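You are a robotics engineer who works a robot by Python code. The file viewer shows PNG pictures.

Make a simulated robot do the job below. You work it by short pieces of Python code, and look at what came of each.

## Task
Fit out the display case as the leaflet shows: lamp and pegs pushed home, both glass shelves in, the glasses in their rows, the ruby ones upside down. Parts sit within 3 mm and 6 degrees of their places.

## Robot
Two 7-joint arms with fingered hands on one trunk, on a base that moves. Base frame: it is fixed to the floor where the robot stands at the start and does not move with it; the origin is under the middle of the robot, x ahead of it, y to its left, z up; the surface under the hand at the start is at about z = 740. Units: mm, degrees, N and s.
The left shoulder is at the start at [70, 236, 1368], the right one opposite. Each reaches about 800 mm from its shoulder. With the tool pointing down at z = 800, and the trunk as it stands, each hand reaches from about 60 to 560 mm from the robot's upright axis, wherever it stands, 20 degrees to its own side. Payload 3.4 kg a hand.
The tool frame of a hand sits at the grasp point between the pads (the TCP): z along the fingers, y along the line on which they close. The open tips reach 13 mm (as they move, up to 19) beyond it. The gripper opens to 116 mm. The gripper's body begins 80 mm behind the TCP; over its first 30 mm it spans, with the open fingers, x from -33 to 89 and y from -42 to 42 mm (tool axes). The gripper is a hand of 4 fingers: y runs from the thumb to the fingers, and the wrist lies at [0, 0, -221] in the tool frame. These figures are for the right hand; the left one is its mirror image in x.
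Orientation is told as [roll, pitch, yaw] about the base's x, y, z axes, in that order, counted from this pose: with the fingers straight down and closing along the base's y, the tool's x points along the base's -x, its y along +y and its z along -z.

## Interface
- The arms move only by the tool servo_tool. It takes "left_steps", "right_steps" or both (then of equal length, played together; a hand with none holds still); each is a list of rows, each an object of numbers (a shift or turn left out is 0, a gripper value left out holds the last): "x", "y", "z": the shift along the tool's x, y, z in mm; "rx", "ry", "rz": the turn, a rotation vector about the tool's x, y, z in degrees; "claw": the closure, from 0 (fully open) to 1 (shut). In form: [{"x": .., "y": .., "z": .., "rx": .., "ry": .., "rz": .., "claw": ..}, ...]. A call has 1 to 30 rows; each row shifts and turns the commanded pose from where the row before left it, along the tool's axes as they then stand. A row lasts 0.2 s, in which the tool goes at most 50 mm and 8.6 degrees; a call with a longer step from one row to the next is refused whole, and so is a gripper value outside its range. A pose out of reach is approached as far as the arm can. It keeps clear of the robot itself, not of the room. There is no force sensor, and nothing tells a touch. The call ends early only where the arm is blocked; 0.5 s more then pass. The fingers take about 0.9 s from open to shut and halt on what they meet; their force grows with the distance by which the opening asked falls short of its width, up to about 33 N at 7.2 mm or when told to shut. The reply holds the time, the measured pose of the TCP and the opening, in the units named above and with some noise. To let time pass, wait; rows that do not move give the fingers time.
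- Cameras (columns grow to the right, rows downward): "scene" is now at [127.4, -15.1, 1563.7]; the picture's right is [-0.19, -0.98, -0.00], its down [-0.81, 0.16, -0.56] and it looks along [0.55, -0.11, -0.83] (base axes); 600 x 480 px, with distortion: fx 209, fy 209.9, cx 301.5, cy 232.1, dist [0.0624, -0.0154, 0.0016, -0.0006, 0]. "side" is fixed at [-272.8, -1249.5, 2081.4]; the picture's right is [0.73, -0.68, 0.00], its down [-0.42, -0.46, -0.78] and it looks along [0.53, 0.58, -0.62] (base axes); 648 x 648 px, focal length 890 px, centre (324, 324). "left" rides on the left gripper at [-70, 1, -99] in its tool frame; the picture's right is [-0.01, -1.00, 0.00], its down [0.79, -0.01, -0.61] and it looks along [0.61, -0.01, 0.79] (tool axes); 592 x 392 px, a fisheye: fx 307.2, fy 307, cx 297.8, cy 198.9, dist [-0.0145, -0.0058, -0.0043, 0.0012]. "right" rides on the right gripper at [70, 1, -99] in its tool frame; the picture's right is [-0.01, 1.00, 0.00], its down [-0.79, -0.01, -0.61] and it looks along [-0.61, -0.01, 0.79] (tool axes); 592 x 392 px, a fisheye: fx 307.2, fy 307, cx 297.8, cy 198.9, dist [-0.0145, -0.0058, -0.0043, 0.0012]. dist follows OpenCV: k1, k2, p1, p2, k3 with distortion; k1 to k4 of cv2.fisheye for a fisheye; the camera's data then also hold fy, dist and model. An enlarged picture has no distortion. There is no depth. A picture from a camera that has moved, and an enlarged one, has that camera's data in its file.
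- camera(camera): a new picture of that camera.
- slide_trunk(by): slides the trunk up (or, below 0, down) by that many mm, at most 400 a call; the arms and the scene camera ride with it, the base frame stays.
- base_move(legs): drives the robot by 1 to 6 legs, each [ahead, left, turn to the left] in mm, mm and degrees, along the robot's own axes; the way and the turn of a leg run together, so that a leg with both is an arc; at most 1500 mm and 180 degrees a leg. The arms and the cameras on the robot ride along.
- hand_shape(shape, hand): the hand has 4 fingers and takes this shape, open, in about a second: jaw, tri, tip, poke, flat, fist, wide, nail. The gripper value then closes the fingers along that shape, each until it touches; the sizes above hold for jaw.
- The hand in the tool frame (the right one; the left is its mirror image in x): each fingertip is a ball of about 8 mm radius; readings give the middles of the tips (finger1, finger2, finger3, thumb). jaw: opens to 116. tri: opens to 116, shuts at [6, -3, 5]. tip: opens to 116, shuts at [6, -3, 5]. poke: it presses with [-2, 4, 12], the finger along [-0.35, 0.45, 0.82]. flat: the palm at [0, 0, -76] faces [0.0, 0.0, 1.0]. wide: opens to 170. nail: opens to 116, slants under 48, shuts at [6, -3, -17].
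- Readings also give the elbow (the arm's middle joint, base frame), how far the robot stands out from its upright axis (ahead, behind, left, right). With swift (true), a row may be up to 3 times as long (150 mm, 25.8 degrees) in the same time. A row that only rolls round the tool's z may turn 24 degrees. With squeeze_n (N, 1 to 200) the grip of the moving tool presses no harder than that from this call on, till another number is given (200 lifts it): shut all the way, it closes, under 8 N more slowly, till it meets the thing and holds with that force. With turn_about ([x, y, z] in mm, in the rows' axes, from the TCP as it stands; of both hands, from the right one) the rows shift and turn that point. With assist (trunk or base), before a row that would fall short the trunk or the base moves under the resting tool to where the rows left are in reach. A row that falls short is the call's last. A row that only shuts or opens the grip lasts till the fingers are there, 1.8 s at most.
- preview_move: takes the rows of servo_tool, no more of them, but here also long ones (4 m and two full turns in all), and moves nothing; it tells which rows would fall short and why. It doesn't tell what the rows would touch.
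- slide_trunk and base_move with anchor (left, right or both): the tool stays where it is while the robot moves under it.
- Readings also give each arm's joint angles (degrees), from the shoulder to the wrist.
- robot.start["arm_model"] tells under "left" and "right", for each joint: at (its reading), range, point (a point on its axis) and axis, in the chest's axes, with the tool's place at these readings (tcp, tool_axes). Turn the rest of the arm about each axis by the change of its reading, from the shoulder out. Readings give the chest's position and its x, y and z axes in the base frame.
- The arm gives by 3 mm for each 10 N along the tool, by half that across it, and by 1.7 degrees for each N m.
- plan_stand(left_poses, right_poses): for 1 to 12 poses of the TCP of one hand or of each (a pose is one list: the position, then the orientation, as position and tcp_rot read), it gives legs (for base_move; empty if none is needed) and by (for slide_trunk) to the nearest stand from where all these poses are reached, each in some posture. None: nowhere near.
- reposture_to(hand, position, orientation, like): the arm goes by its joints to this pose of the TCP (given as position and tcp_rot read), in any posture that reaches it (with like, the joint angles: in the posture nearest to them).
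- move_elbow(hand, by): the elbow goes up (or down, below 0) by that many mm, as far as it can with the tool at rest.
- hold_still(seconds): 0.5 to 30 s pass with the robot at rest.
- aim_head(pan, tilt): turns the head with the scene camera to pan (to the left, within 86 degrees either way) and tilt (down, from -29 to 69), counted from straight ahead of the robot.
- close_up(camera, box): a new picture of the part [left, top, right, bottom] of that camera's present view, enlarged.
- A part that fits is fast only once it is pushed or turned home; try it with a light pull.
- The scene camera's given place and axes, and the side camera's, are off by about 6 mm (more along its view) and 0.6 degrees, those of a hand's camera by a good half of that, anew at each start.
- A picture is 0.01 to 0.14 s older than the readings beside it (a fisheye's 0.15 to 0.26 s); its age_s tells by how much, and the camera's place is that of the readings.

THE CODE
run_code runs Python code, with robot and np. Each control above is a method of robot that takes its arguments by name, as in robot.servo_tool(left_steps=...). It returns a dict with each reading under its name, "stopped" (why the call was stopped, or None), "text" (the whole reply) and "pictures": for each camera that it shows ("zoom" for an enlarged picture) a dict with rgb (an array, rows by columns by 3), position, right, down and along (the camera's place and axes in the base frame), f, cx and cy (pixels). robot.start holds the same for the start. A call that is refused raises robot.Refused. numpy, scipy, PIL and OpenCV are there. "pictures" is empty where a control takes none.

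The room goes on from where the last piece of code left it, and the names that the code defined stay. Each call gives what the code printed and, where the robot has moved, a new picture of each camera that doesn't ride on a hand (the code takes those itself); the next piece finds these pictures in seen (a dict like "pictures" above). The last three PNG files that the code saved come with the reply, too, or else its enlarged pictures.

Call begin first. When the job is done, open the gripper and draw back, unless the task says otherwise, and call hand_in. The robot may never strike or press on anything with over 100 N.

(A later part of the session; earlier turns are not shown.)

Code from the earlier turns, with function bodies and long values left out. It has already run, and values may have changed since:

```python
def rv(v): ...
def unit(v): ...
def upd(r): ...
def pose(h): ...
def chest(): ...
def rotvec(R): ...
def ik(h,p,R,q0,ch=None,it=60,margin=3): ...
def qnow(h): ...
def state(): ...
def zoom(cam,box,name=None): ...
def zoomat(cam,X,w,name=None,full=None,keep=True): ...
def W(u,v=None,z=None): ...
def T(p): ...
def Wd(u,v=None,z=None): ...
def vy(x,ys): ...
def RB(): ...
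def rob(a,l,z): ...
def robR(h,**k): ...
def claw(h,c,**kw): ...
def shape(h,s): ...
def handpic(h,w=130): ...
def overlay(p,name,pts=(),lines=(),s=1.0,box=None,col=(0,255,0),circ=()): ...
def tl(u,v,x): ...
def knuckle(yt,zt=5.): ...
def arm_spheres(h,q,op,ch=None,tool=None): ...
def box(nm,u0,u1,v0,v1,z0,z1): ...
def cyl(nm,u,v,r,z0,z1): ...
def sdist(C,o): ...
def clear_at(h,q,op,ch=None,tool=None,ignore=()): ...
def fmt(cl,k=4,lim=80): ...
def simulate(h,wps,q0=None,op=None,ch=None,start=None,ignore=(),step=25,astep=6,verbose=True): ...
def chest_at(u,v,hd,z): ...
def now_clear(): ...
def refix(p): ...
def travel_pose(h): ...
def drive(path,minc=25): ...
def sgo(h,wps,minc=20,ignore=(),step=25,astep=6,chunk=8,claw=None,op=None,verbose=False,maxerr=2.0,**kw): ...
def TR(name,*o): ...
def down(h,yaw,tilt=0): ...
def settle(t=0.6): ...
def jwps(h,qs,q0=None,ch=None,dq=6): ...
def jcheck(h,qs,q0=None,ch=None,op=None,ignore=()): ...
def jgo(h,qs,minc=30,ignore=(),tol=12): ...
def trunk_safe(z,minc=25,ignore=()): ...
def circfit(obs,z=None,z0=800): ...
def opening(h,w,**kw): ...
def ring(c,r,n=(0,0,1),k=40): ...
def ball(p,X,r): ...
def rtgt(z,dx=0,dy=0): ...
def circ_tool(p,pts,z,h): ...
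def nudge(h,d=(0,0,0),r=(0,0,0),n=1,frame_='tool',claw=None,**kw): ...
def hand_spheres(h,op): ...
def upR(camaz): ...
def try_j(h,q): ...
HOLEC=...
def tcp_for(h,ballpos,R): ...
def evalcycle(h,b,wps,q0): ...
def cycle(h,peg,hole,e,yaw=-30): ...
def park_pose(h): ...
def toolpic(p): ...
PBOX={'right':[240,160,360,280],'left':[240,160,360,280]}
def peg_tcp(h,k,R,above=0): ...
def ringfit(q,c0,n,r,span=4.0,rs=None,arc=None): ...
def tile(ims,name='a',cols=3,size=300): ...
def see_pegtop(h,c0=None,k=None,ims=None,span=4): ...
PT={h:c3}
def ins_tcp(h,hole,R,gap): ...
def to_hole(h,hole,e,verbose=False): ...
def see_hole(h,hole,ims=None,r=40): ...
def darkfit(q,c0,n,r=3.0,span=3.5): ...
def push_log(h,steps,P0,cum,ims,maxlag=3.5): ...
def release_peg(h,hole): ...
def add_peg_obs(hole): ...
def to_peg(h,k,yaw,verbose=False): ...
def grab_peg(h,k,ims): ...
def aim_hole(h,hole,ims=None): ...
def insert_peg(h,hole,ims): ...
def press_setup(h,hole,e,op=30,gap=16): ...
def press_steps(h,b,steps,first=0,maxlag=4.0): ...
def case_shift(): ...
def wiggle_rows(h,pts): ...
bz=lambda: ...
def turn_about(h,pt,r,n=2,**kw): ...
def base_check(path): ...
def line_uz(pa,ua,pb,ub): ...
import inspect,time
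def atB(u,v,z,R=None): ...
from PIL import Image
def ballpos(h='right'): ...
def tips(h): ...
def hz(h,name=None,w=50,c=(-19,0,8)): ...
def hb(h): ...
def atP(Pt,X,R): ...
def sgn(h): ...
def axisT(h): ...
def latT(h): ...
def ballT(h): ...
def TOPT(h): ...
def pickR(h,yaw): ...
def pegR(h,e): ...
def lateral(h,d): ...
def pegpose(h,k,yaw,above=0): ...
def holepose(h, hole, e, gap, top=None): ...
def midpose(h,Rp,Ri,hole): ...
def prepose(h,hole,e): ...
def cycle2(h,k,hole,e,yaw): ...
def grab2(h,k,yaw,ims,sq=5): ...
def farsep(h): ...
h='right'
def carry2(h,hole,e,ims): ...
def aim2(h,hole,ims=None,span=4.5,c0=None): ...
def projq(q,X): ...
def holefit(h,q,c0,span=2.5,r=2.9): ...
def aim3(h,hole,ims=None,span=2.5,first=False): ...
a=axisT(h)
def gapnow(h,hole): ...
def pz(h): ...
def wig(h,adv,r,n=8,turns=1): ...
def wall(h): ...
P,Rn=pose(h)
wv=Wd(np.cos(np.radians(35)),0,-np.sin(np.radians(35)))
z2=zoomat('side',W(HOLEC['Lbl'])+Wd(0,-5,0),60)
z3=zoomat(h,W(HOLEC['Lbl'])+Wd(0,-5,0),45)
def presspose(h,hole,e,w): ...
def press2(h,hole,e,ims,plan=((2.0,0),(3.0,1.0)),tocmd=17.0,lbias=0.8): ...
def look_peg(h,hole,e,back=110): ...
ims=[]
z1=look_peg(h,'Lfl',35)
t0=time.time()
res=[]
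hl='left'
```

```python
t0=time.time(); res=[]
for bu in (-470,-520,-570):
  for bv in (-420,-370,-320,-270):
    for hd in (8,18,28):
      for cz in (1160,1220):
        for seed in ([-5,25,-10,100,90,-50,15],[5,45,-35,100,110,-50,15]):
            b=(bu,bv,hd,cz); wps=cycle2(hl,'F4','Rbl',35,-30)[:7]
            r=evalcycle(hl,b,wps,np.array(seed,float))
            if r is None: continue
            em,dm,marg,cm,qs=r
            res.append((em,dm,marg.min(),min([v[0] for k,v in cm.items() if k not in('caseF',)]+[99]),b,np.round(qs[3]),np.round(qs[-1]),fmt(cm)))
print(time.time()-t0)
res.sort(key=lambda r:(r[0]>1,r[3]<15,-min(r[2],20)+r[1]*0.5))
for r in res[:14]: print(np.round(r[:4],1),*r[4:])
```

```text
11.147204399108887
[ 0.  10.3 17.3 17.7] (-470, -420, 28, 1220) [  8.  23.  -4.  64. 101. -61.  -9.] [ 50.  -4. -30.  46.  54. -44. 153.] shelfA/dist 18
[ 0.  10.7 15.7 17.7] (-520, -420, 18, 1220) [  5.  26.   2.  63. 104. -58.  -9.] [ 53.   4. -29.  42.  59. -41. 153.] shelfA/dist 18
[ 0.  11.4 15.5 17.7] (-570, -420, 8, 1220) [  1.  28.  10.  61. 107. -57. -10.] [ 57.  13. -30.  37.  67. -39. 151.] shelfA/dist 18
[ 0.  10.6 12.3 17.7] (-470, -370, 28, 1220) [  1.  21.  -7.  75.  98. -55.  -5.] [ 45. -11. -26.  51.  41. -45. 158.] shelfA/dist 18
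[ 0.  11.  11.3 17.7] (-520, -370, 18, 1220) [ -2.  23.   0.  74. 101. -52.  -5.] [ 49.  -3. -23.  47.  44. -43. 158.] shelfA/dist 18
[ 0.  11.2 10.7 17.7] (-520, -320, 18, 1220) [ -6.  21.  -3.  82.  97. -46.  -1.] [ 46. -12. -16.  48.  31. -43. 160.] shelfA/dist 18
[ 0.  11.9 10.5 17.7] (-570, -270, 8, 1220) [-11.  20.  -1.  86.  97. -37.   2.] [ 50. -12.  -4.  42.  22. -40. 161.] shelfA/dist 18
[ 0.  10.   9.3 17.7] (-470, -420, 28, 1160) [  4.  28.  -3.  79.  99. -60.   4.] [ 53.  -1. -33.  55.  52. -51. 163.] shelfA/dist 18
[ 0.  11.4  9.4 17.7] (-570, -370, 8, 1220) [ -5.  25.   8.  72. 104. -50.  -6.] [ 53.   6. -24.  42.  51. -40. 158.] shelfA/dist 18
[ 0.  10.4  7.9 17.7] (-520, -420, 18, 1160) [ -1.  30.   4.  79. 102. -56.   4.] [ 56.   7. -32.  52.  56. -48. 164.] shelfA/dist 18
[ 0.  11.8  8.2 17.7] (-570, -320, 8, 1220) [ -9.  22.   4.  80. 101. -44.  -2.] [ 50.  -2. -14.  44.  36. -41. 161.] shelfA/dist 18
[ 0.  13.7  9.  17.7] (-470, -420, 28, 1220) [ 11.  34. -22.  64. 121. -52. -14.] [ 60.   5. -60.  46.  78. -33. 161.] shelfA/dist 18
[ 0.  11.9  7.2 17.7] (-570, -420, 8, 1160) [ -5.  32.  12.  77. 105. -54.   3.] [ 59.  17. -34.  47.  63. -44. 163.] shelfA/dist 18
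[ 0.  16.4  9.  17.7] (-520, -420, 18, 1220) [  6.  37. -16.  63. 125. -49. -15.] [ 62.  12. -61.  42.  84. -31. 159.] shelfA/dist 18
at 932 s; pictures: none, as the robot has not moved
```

```python
SL=(-500,-390,20,1220); chL=chest_at(*SL)
for k,hole,e,yaw in(('F3','Rbl',35,-20),('F4','Rfl',35,-32),('B1','Rbu',15,-15),('B2','Rfu',15,-15)):
    wps=cycle2(hl,k,hole,e,yaw)
    q0,er=ik(hl,*wps[0],np.array([0,23,0,80,100,-55,-5.]),chL); print(k,hole,np.round(q0),er)
    r=simulate(hl,wps[1:8],q0=q0,start=wps[0],op=12,ch=chL)
print(qnow('right'))
```

```text
F3 Rbl [-10.  33.   7.  98.  94. -45.  22.] 0.012103047874710593
  sim [-105.5   46.9  782.7] ikerr 0.0 dq 6 [ -4.  23.   5.  74. 101. -48.  -4.] elb [-539.  -37.  968.] | pegboard/tip 2, table/tip 13, shelfA/dist 51
  sim [-105.5   46.9  892.7] ikerr 0.0 dq 6 [-10.  33.   6.  98.  94. -45.  22.] elb [-579.   -5.  992.] | pegboard/tip 24, table/tip 35, shelfA/dist 51
  sim [-70.  20. 990.] ikerr 0.0 dq 11 [  0.  41.   2. 113.  71. -51. 111.] elb [-548.   35. 1013.] | shelfA/dist 36
  sim [131.1 -91.4 964.4] ikerr 0.0 dq 7 [ 40.   7. -18.  68.  48. -55. 158.] elb [-337.  -53. 1031.] | caseB/tip 49, shelfA/knuckle 51, caseR/tip 61
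  sim [ 169.6 -131.5  937.5] ikerr 0.0 dq 7 [ 47.  -1. -20.  50.  47. -46. 154.] elb [-305.  -82. 1054.] | caseB/tip 10, caseR/tip 21, shelfA/forearm 73
  sim [ 169.6 -152.1  937.5] ikerr 0.0 dq 3 [ 46.  -2. -22.  52.  44. -46. 157.] elb [-305.  -91. 1050.] | caseR/tip 0, caseB/tip 10, shelfA/forearm 72
  sim [131.1 -91.4 964.4] ikerr 0.0 dq 5 [ 40.   7. -18.  68.  48. -55. 158.] elb [-337.  -53. 1031.] | caseR/tip 16, caseB/tip 20, shelfA/forearm 74
F4 Rfl [ -6.  33.   4.  95.  98. -55.  15.] 0.0031323396849865636
  sim [-105.4   10.5  782.7] ikerr 0.0 dq 6 [  1.  24.   1.  70. 102. -58.  -8.] elb [-524.  -27.  971.] | pegboard/tip 2, table/tip 13, shelfA/dist 21
  sim [-105.4   10.5  892.7] ikerr 0.0 dq 6 [ -6.  33.   3.  95.  99. -55.  15.] elb [-561.    1.  991.] | shelfA/dist 21, pegboard/tip 24, table/tip 35
  sim [-70.  20. 990.] ikerr 0.0 dq 10 [  2.  44.   0. 108.  84. -50.  99.] elb [-547.   46. 1024.] | shelfA/dist 23
  sim [ -3.1 -91.4 964.4] ikerr 0.0 dq 10 [ 15.  20. -13. 107.  48. -62. 169.] elb [-459.  -28.  977.] | shelfA/knuckle 15, caseR/tip 61
  sim [  35.4 -131.5  937.5] ikerr 0.0 dq 3 [ 19.  13. -19.  98.  41. -57. 169.] elb [-429.  -55.  975.] | caseR/tip 21, shelfA/prox 37
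  sim [  35.4 -152.1  937.5] ikerr 0.0 dq 5 [ 17.   9. -19.  99.  37. -59. 169.] elb [-427.  -76.  969.] | caseR/tip 0, shelfA/palm 39
  sim [ -3.1 -91.4 964.4] ikerr 0.0 dq 3 [ 14.  17. -11. 107.  47. -65. 167.] elb [-456.  -41.  972.] | caseR/tip 16, shelfA/knuckle 32
B1 Rbu [  5.  33.   4.  81.  95. -47.  19.] 0.012069592971627036
  sim [-61.5 117.9 782.7] ikerr 0.0 dq 7 [ 13.  23.   5.  53. 102. -51.  -9.] elb [-472.  -11.  983.] | pegboard/tip 2, table/tip 13, caseF/tip 45, leaf/knuckle 55
  sim [-61.5 117.9 892.7] ikerr 0.0 dq 7 [  5.  33.   4.  81.  95. -47.  19.] elb [-522.   15.  995.] | pegboard/tip 24, table/tip 35, caseF/tip 52, leaf/knuckle 58
  sim [ -70.   20. 1040.] ikerr 0.0 dq 11 [ -1.  43.   5. 116.  80. -46. 105.] elb [-556.   41. 1021.] | caseL/dist 67, shelfA/knuckle 76, pegLfl/tip 80
  sim [ 124.5  -91.4 1128.9] ikerr 0.0 dq 8 [ 42.  13. -18.  87.  51. -51. 163.] elb [-345.  -27. 1038.] | caseB/tip 58, caseR/tip 61
  sim [ 169.9 -131.5 1116.7] ikerr 0.0 dq 5 [ 47.   5. -22.  74.  48. -45. 162.] elb [-313.  -56. 1055.] | caseB/tip 13, caseR/tip 21
  sim [ 169.9 -152.1 1116.7] ikerr 0.0 dq 4 [ 47.   3. -23.  76.  44. -45. 165.] elb [-312.  -65. 1052.] | caseR/tip 0, caseB/tip 13
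  sim [ 124.5  -91.4 1128.9] ikerr 0.0 dq 3 [ 42.  13. -18.  87.  51. -51. 163.] elb [-345.  -27. 1038.] | caseR/tip 16, caseB/tip 24
B2 Rfu [  0.  32.   3.  89.  90. -43.  25.] 0.041426749988229795
  sim [-61.5  82.3 782.7] ikerr 0.0 dq 6 [  7.  21.   4.  63. 100. -46.  -4.] elb [-493.  -28.  972.] | pegboard/tip 2, table/tip 13, caseF/tip 45, shelfA/knuckle 76
  sim [-61.5  82.3 892.7] ikerr 0.0 dq 6 [  0.  32.   2.  89.  91. -42.  25.] elb [-537.    5.  990.] | pegboard/tip 24, table/tip 35, caseF/tip 52, shelfA/knuckle 76
  sim [ -70.   20. 1040.] ikerr 0.0 dq 11 [ -1.  41.   6. 116.  79. -48. 105.] elb [-553.   35. 1015.] | shelfA/knuckle 57
  sim [  -9.7  -91.4 1128.9] ikerr 0.0 dq 9 [ 18.  18.  -5. 122.  50. -63. 169.] elb [-439.  -31.  981.] | caseR/tip 62
  sim [  35.7 -131.5 1116.7] ikerr 0.0 dq 3 [ 23.  10. -12. 114.  41. -60. 169.] elb [-405.  -60.  982.] | caseR/tip 21
  sim [  35.7 -152.1 1116.7] ikerr 0.0 dq 5 [ 22.   6. -13. 115.  36. -61. 169.] elb [-401.  -81.  978.] | caseR/tip 0
  sim [  -9.7  -91.4 1128.9] ikerr 0.0 dq 3 [ 18.  13.  -3. 122.  49. -66. 166.] elb [-432.  -48.  976.] | caseR/tip 16
[ 14.2  -7.4   1.9 127.8  24.9 -93.  166.8]
at 932 s; pictures: none, as the robot has not moved
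```

```python
h='right'
P,Rn=pose(h)
sgo(h,[midpose(h,pickR(h,-20),pegR(h,35),'Lfl')],minc=20)
drive([(-780,361,-12)])
ch=chest()
for pp in [(rob(480,-330,-100),robR(h,yaw=-10,down=20)),(rob(470,-380,-60),robR(h,yaw=-20,down=15)),(rob(500,-350,-40),robR(h,yaw=-15,down=30))]:
    r=simulate(h,[pp])
```

```text
right at [-70.3  81.8 991.3] err [-0.3  1.8  1.3] [-0.2 -0.  -0.1] op 49.6 elb [-458.   68.  894.] q [ 10.   8.  -8. 135.   7. -88. 144.] | 
base path: shelfA/rdist 83, caseL/rtip 83, leaf/ldist 106, pegLfl/rtip 108, table/BASE 118
base None [-781.2  363.9  -12. ]
  sim [-380.7  -59.  1058.5] ikerr 33.4 dq 6 [ -1.  40.  12. 141.  20. -75. 121.] elb [-775.  -65.  954.] | 
  sim [-400.9 -105.8 1098.5] ikerr 36.5 dq 7 [ -0.  49.  16. 141.  16. -80. 132.] elb [-777.  -95.  986.] | 
  sim [-365.3  -82.7 1118.5] ikerr 0.0 dq 4 [  24.   34.    8.  138.   20. -104.  115.] elb [-676.  -57.  965.] |
at 936 s; pictures: scene, side
```

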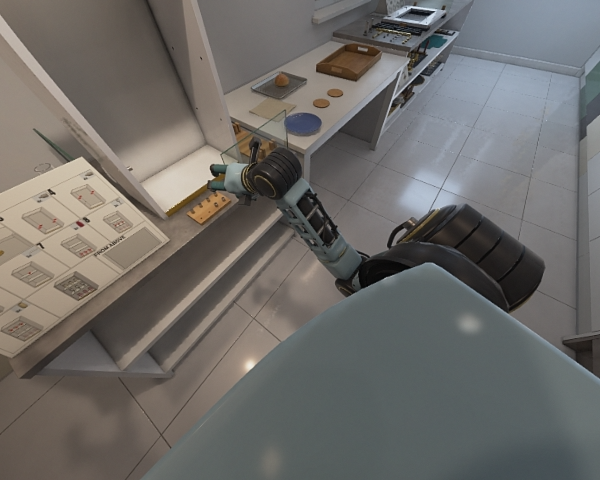

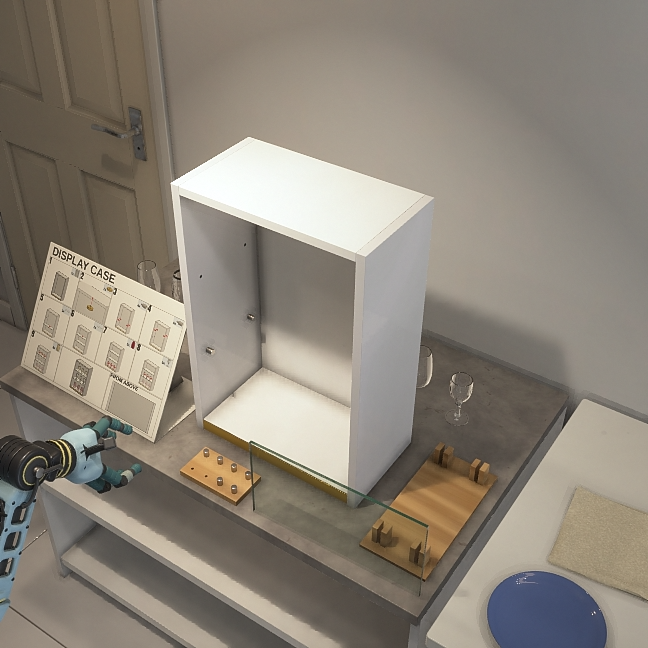

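```python
sgo('right',[(rob(520,-350,-60),robR('right',yaw=-15,down=25))])
trunk_safe(1240)
drive([(-790,-100,0),(-760,-430,20)])
h='left'; SL=(-500,-390,20,1240); chL=chest_at(*SL)
w0=pegpose(h,'F3',-20,150); w0=(w0[0]+Wd(0,30,0),w0[1])
q0,er=ik(h,*w0,np.array([-10,30,5,95,94,-45,22.]),chL); print(np.round(q0),er)
jgo(h,[q0])
drive([(-500,-390,20)])
upd(robot.aim_head(pan=25,tilt=45))
state(); now_clear()
```

```text
right at [-347.6  -88.4 1096.9] err [-1.9 -1.5 -1.6] [-0.2  0.1 -0.3] op 49.6 elb [-705.  -53.  949.] q [ 16.  33.   7. 138.  14. -92. 116.] | 
trunk: 
chest z 1239.8
base path: 
base None [-782.9 -100.5    0.2]
base None [-761.9 -433.7   20.4]
[ -8.  35.   9.  96.  96. -49.  22.] 0.0009513747938335568
joint path:  lowest tcp 930
left None [-369.3   32.7  929.4] [ -8.  35.  10.  96.  96. -49.  23.] dq [-0. -0.  0.  0. -0.  0.  0.]
base path: table2/BASE 35, table/BASE 66, shelfA/ltip 68, caseL/ltip 103, pegLfl/ltip 115, leaf/ldist 137
base None [-498.3 -391.1   20.4]
t 954.8; robot x, y, heading [117.3, -761.6, 33.0]; chest position [118.8, -759.9, 1238.8]; trunk travel left (down, up) [-746.0, 194.0]; stands out [576.0, 263.0, 497.0, 461.0]; head pan, tilt [24.9, 45.0]; 
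left [398.2, -219.3, 928.9] [-0.3, -69.8, -6.7] 58.8 jaw elbow [-42.5, -391.6, 1016.8] [-7.9, 35.1, 9.5, 96.1, 96.1, -49.0, 22.6]
right [740.6, -777.2, 1178.8] [0.4, 65.0, -162.1] 49.6 jaw elbow [463.5, -1001.9, 1027.5] [16.3, 33.5, 7.2, 138.5, 14.1, -92.5, 116.6]
left shelfA/dist 69, caseL/tip 101, pegLfl/tip 114, leaf/dist 135
right table2/elbow 163
at 955 s; pictures: scene, side
```

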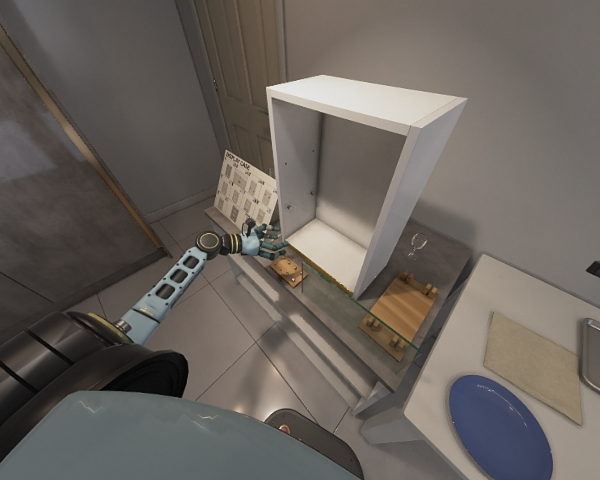

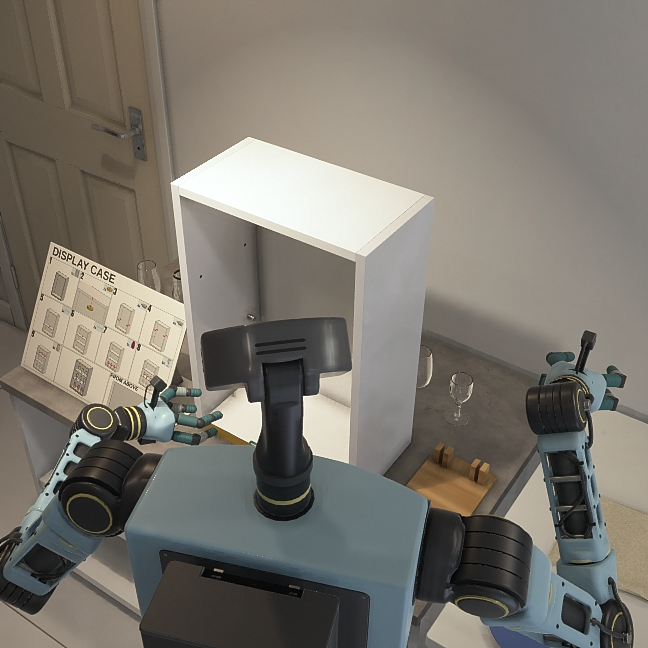

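```python
h='left'
opening(h,22,squeeze_n=8)
sgo(h,[pegpose(h,'F3',-20,90),pegpose(h,'F3',-20,25)],minc=10,step=15); settle()
ims=[]
c,s,q=see_pegtop(h,k='F3',ims=ims); d=c-TOPT(h); print(s,lateral(h,d),d@axisT(h))
P,Rn=pose(h); print(T(P+Rn@c))
ft=tips(h); print(ft)
ims.append(overlay(q,None,lines=[ring(f,8,n=unit(f-q['position'])) for f in ft]))
tile(ims,'t',2,600)
```

```text
left at [-105.4   46.7  807.7] err [ 0.1 -0.1  0. ] [-0.2 -0.   0.1] op 20.8 elb [-544.  -40.  987.] q [ -4.  22.   6.  76. 100. -49.  -2.] | pegboard/tip 27, table/tip 38, shelfA/dist 48
3.6866378323856104 [ 0.4 -0.5 -1.1] 25.138244029346048
[-108.6   47.4  768.2]
[[-19.1  19.    5.4]
 [ 19.   18.9   4.7]
 [ 19.1 -19.    5.7]
 [-19.3 -18.7   5.1]]
at 959 s; pictures: scene, side, t.png
```

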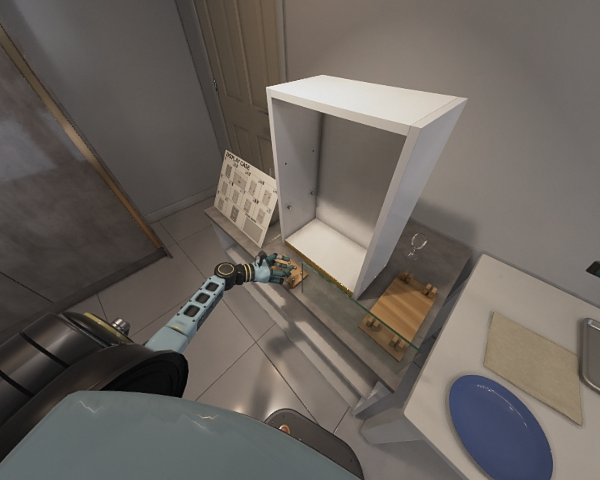

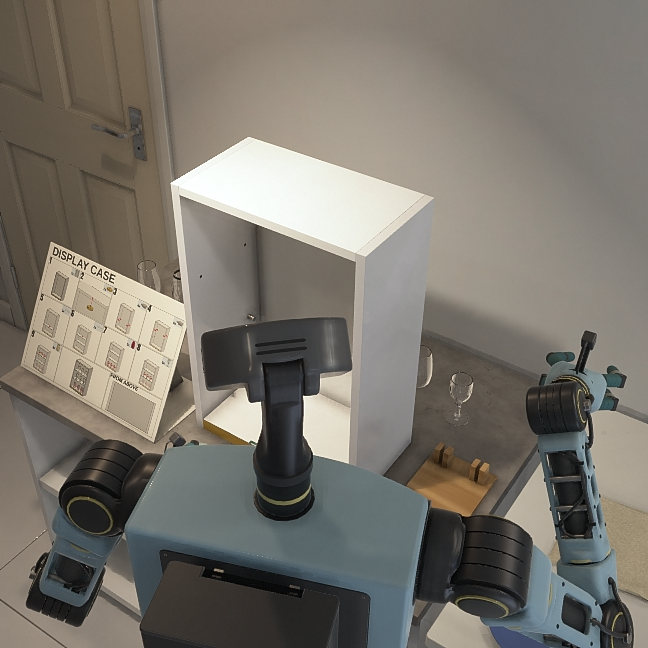

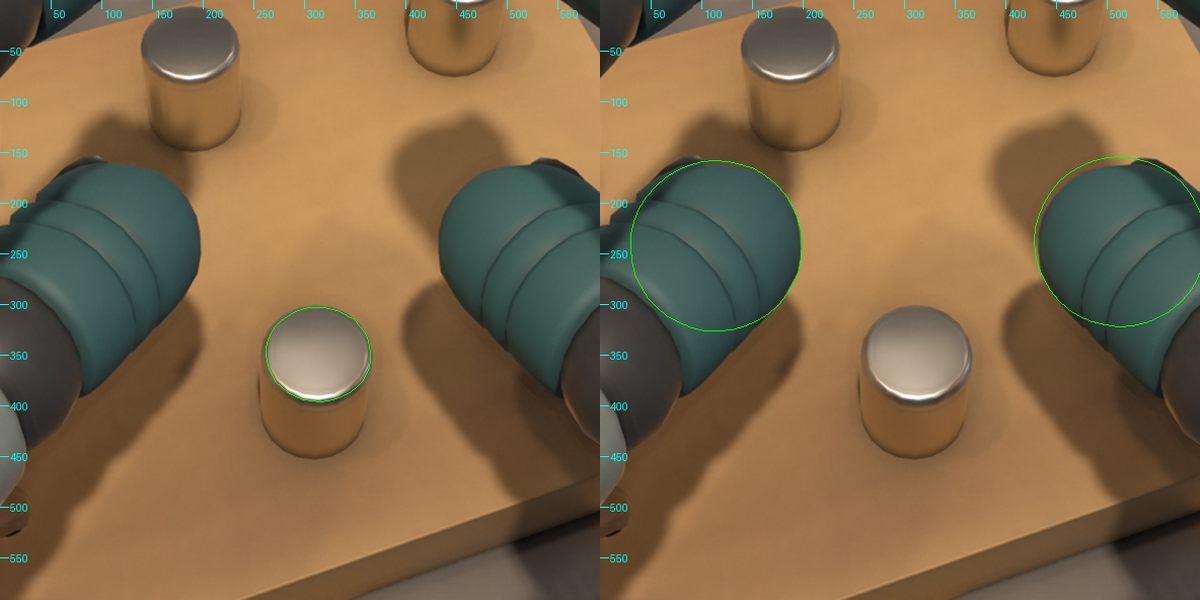

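```python
def pz(h):
    im=zoom(h,PBOX[h])['rgb']; return im[150:450,170:450] if h=='right' else im[120:420,180:460]
def prepose(h,hole,e):
    P,R=holepose(h,hole,e,35); return (P-R[:,2]*(75 if hole[1]=='f' else 50),R)
def midpose(h,Rp,Ri,hole):
    return (W(-70,(80 if h=='right' else 30),1040 if hole[2]=='u' else (990 if h=='right' else 1015)),Rp@rv(rotvec(Rp.T@Ri)*0.5))
def carry2(h,hole,e,ims):
    P,Rp=pose(h); Ri=pegR(h,e)
    sgo(h,[(np.r_[P[:2],885 if h=='right' else 930],Rp),midpose(h,Rp,Ri,hole),prepose(h,hole,e)],minc=10,step=10,astep=3.5,chunk=30,op=10)
    sgo(h,[holepose(h,hole,e,14,PT[h])],minc=4,step=7,op=10,chunk=30); settle()
    c,s,q=see_pegtop(h,c0=PT[h],ims=ims,span=3); print('  carried: s %.1f'%s,'moved',np.round(c-PT[h],2),farsep(h))
    if s<2.3 or farsep(h)<17 or np.linalg.norm(c-PT[h])>1.2: raise RuntimeError('peg crept or lost')
def approach(h,hole,ims,lb=0.4):
    a=axisT(h); l,gap,s,n=aim3(h,hole,ims,first=True,span=4)
    if s<0.2: raise RuntimeError('hole not seen')
    if np.linalg.norm(l)>1.2:
        nudge(h,l*0.9,n=2); settle(); l,gap,s,n=aim3(h,hole,None,first=True,span=4)
    for g in (8,4.5,2):
        nudge(h,(l+latT(h)*lb)*0.8+a*(gap-g),n=3); settle()
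        l,gap,s,n=aim3(h,hole,ims)
        if s<0.2: raise RuntimeError('hole not seen')
    for i in range(2):
        if np.linalg.norm(l+latT(h)*lb)<0.7: break
        nudge(h,(l+latT(h)*lb)*0.9,n=2); settle(); l,gap,s,n=aim3(h,hole,None)
    return l+latT(h)*lb,gap
ims=[]
grab2(h,'F3',-20,ims)
carry2(h,'Rbl',35,ims)
l,gap=approach(h,'Rbl',ims)
tile(ims,'t',5,380)
```

```text
left at [-106.    46.8  798.8] err [-0.5 -0.1  0.1] [ 0.2 -0.2 -0.4] op 20.8 elb [-537.  -44.  984.] q [ -3.  22.   6.  74. 101. -50.  -5.] | pegboard/tip 18, table/tip 29, shelfA/dist 49
  above: s 3.6 [ 0.6 -0.5 -1.6] ax 15.9
  at: s 3.8 [-0.1 -0.2  0.3] ax 0.7
  shut: s 4.0 [-0.1  0.9  0.3] ax 0.7
  held: s 4.1 [-0.1  0.9  0.3] 22.6
left at [130.  -93.  963.2] err [-1.  -1.5 -1.2] [-0.1  0.1  0. ] op 2.6 elb [-343.  -62. 1045.] q [ 38.   6. -16.  67.  47. -54. 155.] | caseB/tip 52, caseR/tip 60
left at [ 170.  -128.6  938. ] err [ 0.2  0.2 -0.4] [-0.1  0.1  0. ] op 2.6 elb [-306.  -87. 1070.] q [ 46.  -2. -18.  49.  47. -46. 150.] | caseB/tip 12, caseR/tip 24
  carried: s 2.6 moved [ 0.3  0.4 -0.8] 22.6
  hole s 0.44 n 48 l 0.05 y -0.04 gap 14.4
  hole s 0.44 n 48 l -0.20 y 0.30 gap 9.5
  hole s 0.41 n 29 l -1.80 y -0.30 gap 1.6
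  hole s 0.40 n 24 l -0.10 y -0.00 gap 3.2
at 988 s; pictures: scene, side, t.png
```

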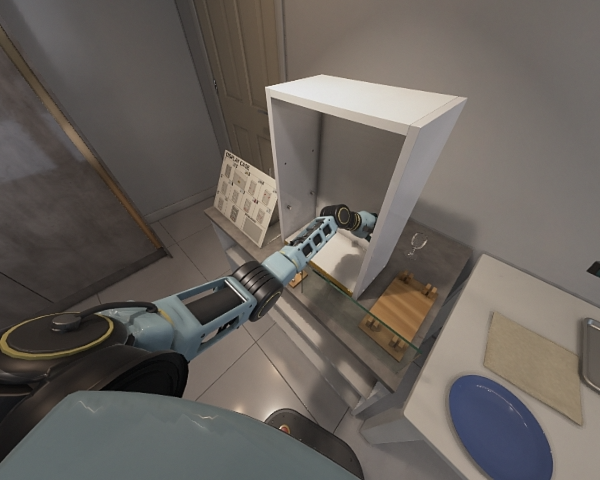

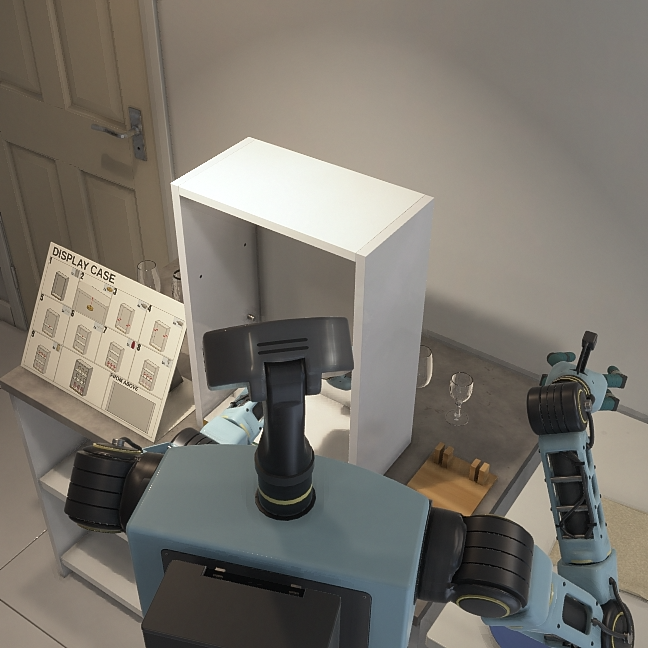

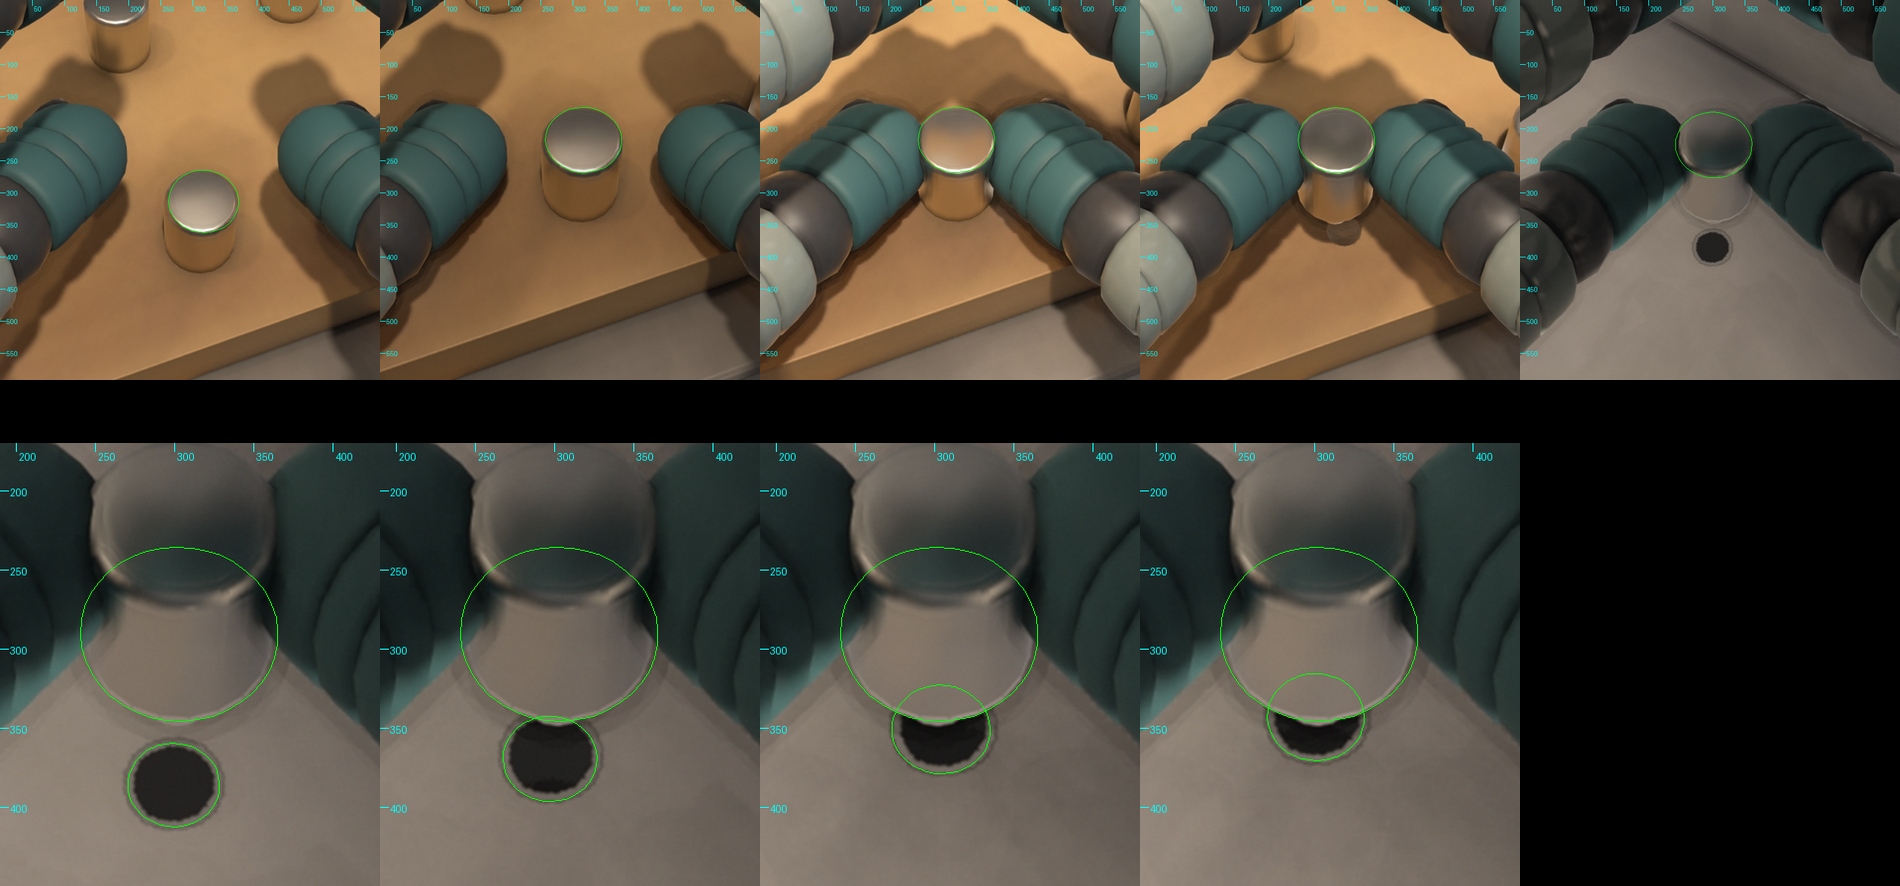

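```python
def enter(h,hole,l,gap,ims,to=-6):
    a=axisT(h); cmd=gap; first=True
    while cmd>to+0.5:
        st=min(2.2,cmd-to); nudge(h,a*st+(l if first else 0),n=3); settle(); cmd-=st; first=False
        print('  cmd %.1f gap %.1f'%(cmd,gapnow(h,hole)),farsep(h)); ims.append(pz(h))
        if farsep(h)<17: raise RuntimeError('peg lost')
def strip(ims,name='t',w=364):
    Image.fromarray(np.hstack([np.array(Image.fromarray(i).resize((w,int(w*i.shape[0]/i.shape[1])),Image.LANCZOS)) for i in ims])).save(name+'.png')
ims=[pz(h)]
enter(h,'Rbl',l,3.3,ims,to=-5.5)
strip(ims)
```

```text
cmd 1.1 gap 1.0 22.6
  cmd -1.1 gap -0.2 22.6
  cmd -3.3 gap -2.7 22.6
  cmd -5.5 gap -4.5 22.6
at 994 s; pictures: scene, side, t.png
```

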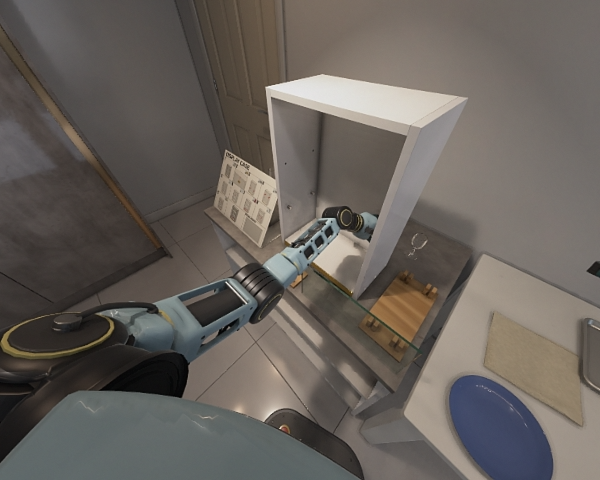

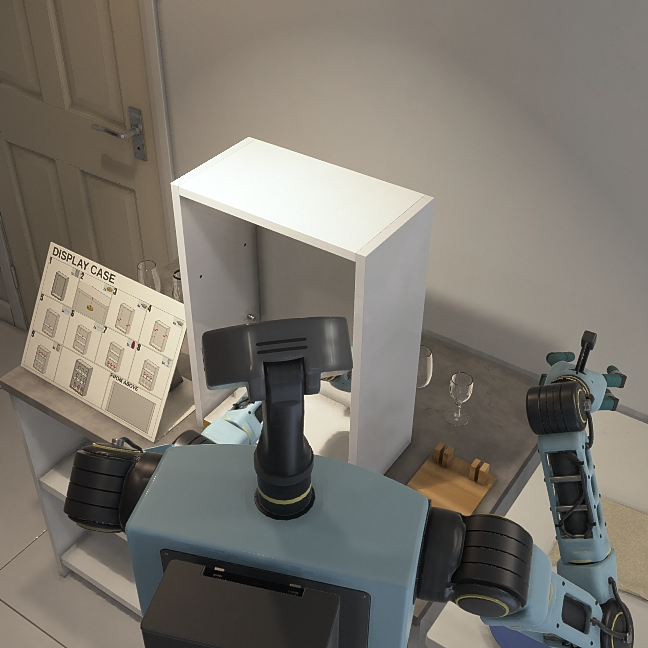

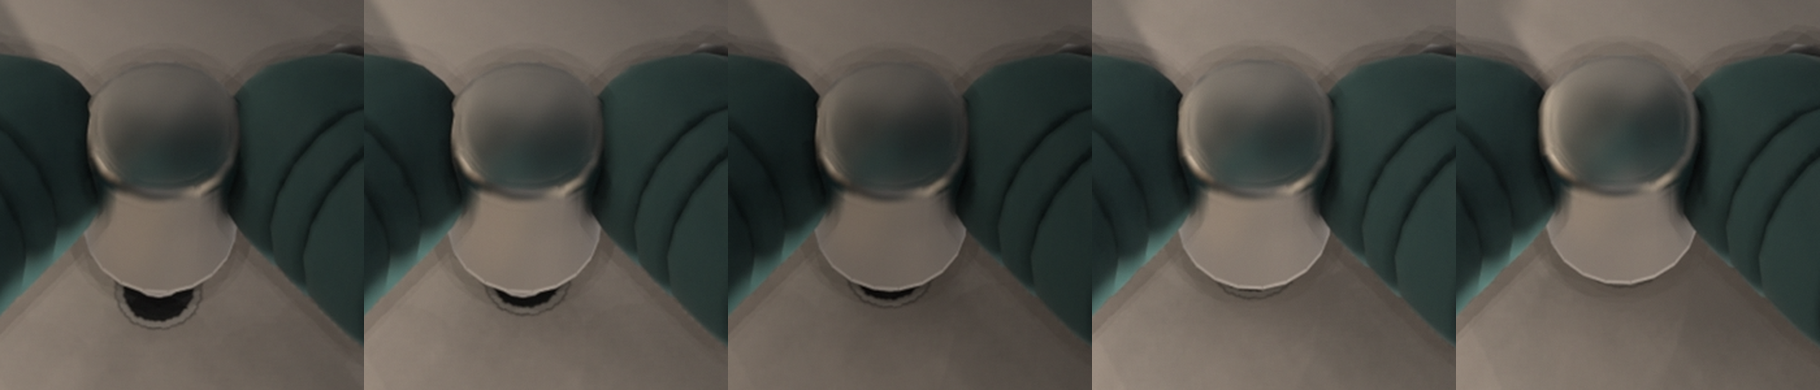

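```python
def seat(h,hole,e,ims):
    a=axisT(h)
    claw(h,1,squeeze_n=14); settle()
    for i in range(2):
        wig(h,2.0,1.3,8,2); settle(); print('  gap %.1f wall %.1f'%(gapnow(h,hole),wall(h)),farsep(h))
    ims.append(pz(h))
    nudge(h,-a*2,n=2); opening(h,20); settle(); ims.append(pz(h))
    nudge(h,-a*(31-wall(h)),n=4); settle()
ims=[]
seat(h,'Rbl',35,ims)
press2(h,'Rbl',35,ims,plan=((2.0,0.7),(3.0,0.8)),tocmd=16.5)
z1=look_peg(h,'Rbl',35)
strip(ims); Image.fromarray(z1['rgb']).save('z1.png'); print(case_shift())
```

```text
gap -6.4 wall 11.9 21.4
  gap -7.2 wall 11.1 21.4
left at [ 170.  -127.6  937.3] err [ 0.5  1.6 -0.2] [-0.1  0.1 -0.1] op 20.5 elb [-308.  -86. 1068.] q [ 46.  -1. -19.  49.  48. -45. 150.] | caseB/tip 7, caseR/tip 25
  cmd 16.5 wall 19.5
  cmd 15.8 wall 19.2 9.6
  cmd 15.0 wall 19.2 9.6
left at [  80.2 -138.1  998.7] err [ 0.7 -0.9 -1.9] [ 0.5 -0.2  0.1] op 49.6 elb [-372. -103. 1007.] q [ 26.  -2. -11.  91.  33. -67. 162.] | caseR/tip 14
[(0, 0, 1.0), (0, 0, 1.0), (0, 0, 0.99), (0, 0, 1.0)]
at 1027 s; pictures: scene, side, t.png, z1.png
```

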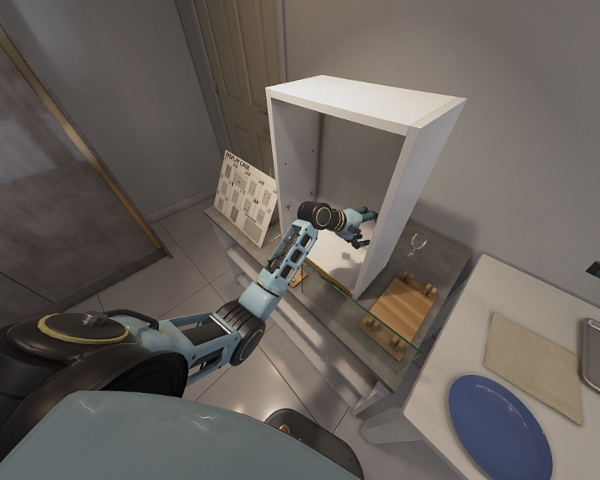

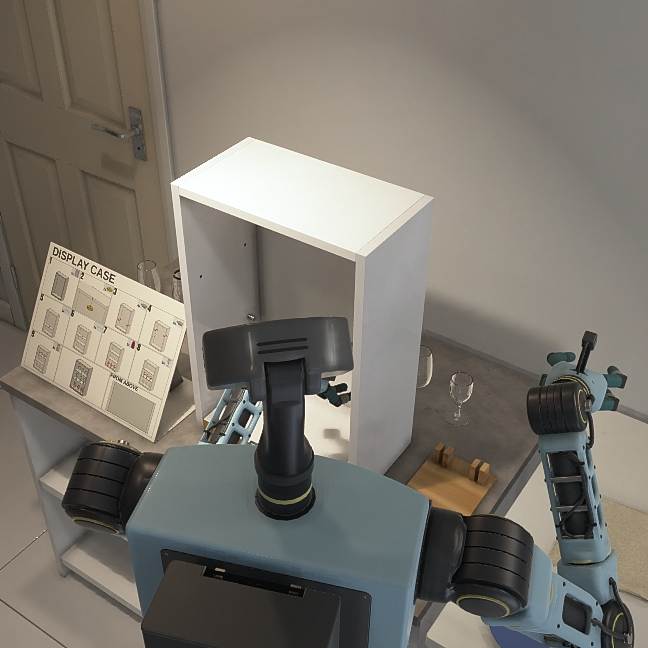

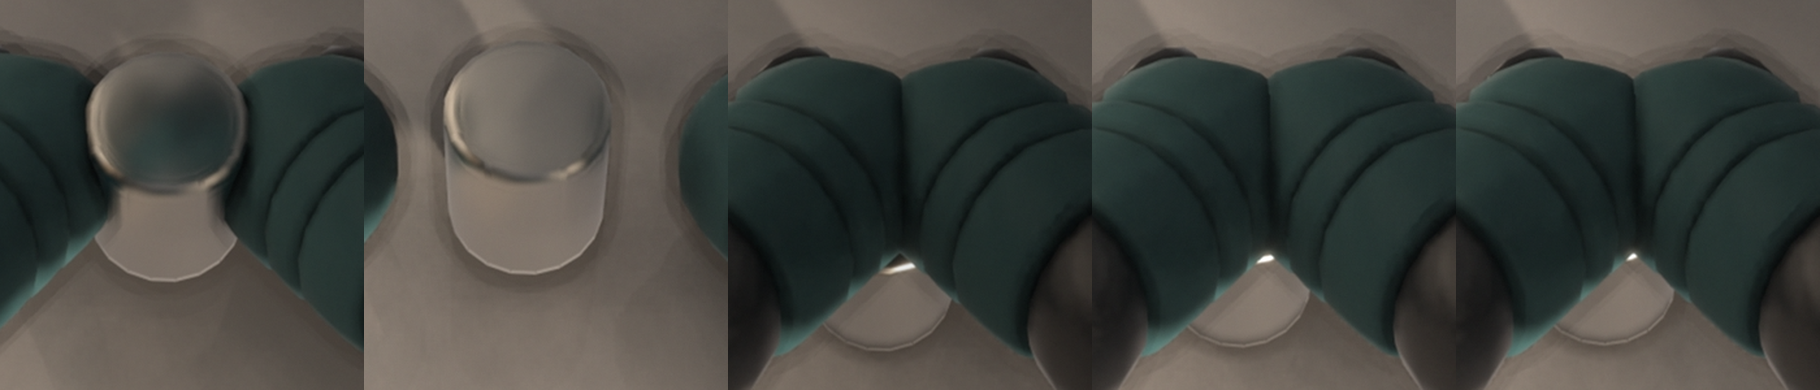

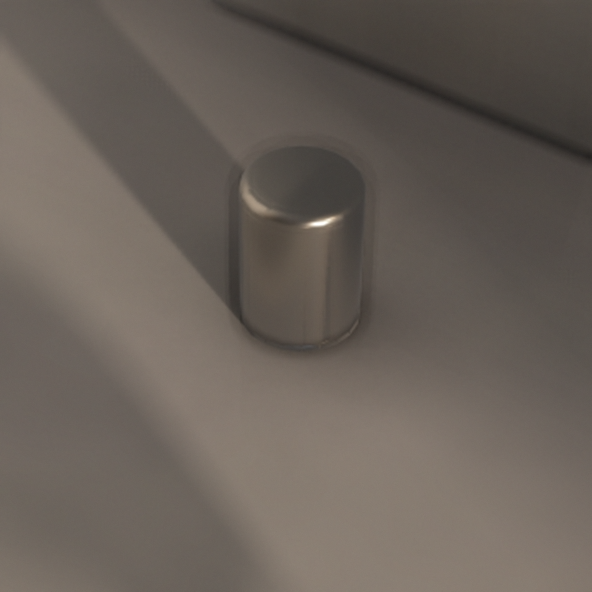

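```python
add_peg_obs('Rbl')
def back_to(h,hole,e,k,yaw):
    opening(h,22,squeeze_n=8)
    Rp=pickR(h,yaw); Ri=pegR(h,e); P,R=pose(h)
    up=170 if h=='left' else 110
    sgo(h,[(P+Wd(0,-40*sgn(h),0),R),midpose(h,Rp,Ri,hole),pegpose(h,k,yaw,up),pegpose(h,k,yaw,60)],minc=10,step=20,astep=5,chunk=30)
ims=[]
back_to(h,'Rbl',35,'F4',-32)
grab2(h,'F4',-32,ims)
carry2(h,'Rfl',35,ims)
l,gap=approach(h,'Rfl',ims)
tile(ims,'t',5,380)
```

```text
left at [-105.6   10.4  843.7] err [-0.2 -0.1  1. ] [ 0.1 -0.2  0.1] op 21.4 elb [-525.  -56.  978.] q [ -2.  18.  12.  82.  89. -65.   2.] | shelfA/dist 18
left at [-106.1   10.4  798.7] err [-0.6 -0.1  0. ] [-0.4  0.  -0.1] op 21.4 elb [-510.  -53.  979.] q [  2.  16.  11.  69.  91. -65.  -8.] | pegboard/tip 18, shelfA/dist 18, table/tip 29
  above: s 3.6 [ 0.1 -1.2 -0.3] ax 15.8
  at: s 3.5 [-0.1  0.6  0.2] ax 0.9
  shut: s 4.1 [ 0.  -1.2 -0.1] ax 0.9
  held: s 4.0 [ 0.1 -1.2 -0.2] 23.4
left at [-23.2 -84.6 975.3] err [-0.9 -1.7 -2.6] [0.2 0.1 0.1] op 1.8 elb [-461.  -99.  973.] q [  8.   5.  -0. 111.  42. -74. 156.] | shelfA/knuckle 29
left at [  34.5 -128.3  937.6] err [-0.4  0.3  1.2] [-0.1 -0.   0.1] op 1.8 elb [-426. -117.  981.] q [ 14.  -0.  -7.  97.  36. -63. 155.] | caseR/tip 24, shelfA/palm 39
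  carried: s 3.0 moved [ 0.4  0.7 -1.2] 23.4
Traceback (most recent call last):
  File "code177", line 10, in <module>
    carry2(h,'Rfl',35,ims)
    ~~~~~~^^^^^^^^^^^^^^^^
  File "code174", line 12, in carry2
    if s<2.3 or farsep(h)<17 or np.linalg.norm(c-PT[h])>1.2: raise RuntimeError('peg crept or lost')
                                                             ^^^^^^^^^^^^^^^^^^^^^^^^^^^^^^^^^^^^^^^
RuntimeError: peg crept or lost
at 1059 s; pictures: scene, side, 1357_zoom.png, 1360_zoom.png, 1365_zoom.png
```

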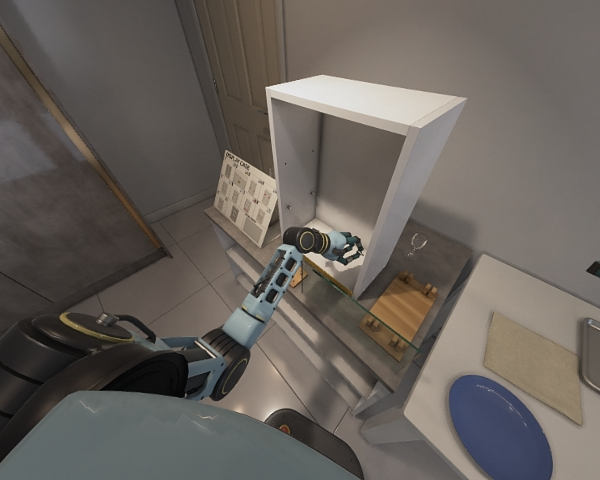

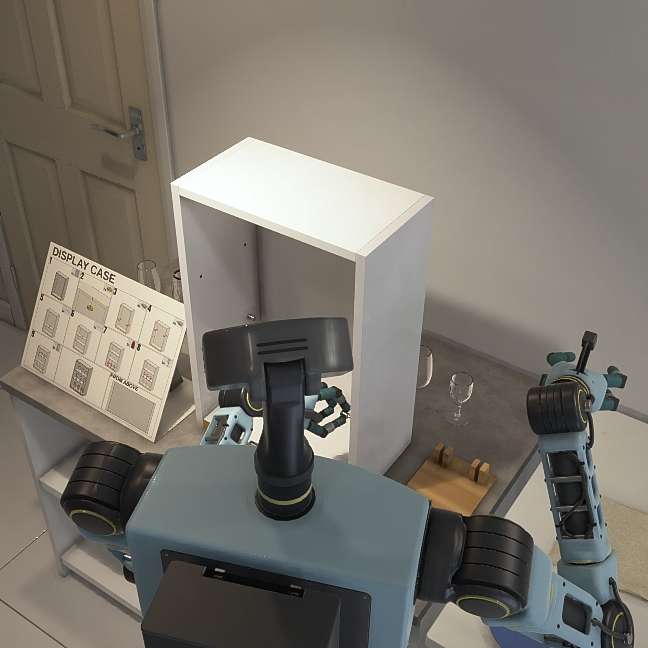

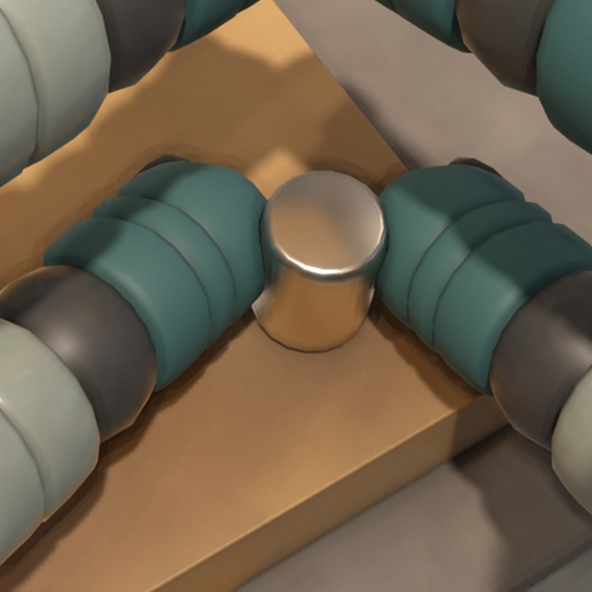

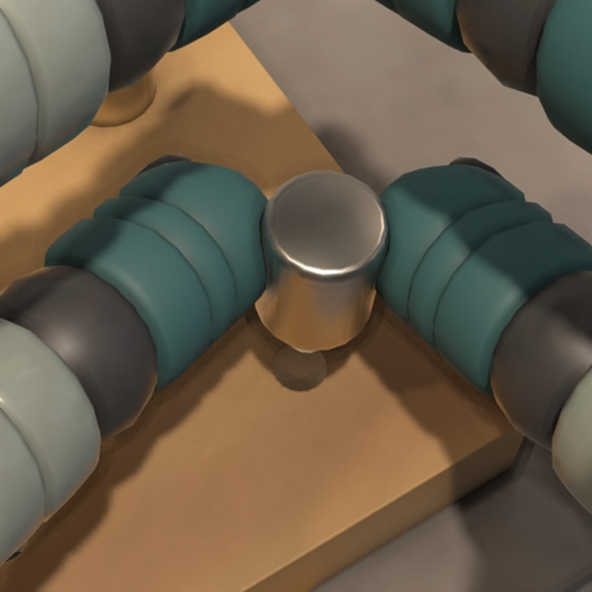

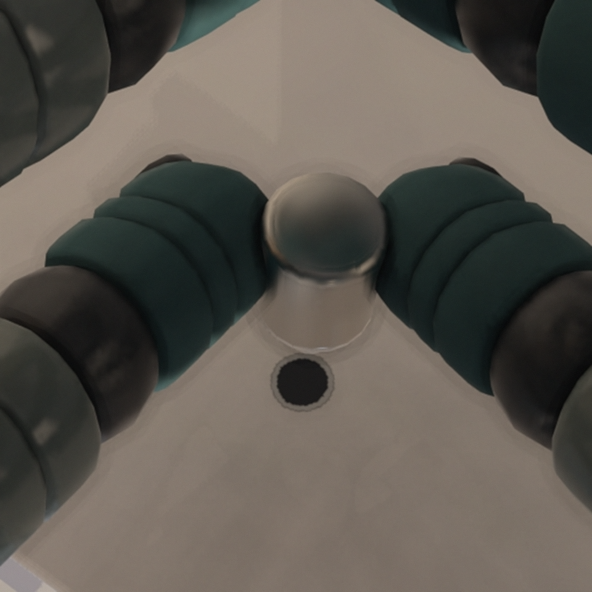

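```python
ims=[]
PT[h]=PT[h]+np.array([0.05,0.4,-0.15])   # shoulder and pin lie a little left of the fitted top
l,gap=approach(h,'Rfl',ims)
tile(ims,'t',4,450)
```

```text
hole s 0.44 n 48 l 1.09 y 1.32 gap 14.4
  hole s 0.44 n 48 l -0.24 y -0.03 gap 14.2
  hole s 0.43 n 39 l -0.10 y -0.50 gap 8.2
  hole s 0.42 n 31 l -0.80 y 0.80 gap 4.1
  hole s 0.37 n 19 l 0.50 y -0.30 gap 3.1
  hole s 0.40 n 27 l -1.20 y -0.00 gap 2.0
  hole s 0.37 n 21 l 0.20 y -0.20 gap 2.9
at 1067 s; pictures: scene, side, t.png
```

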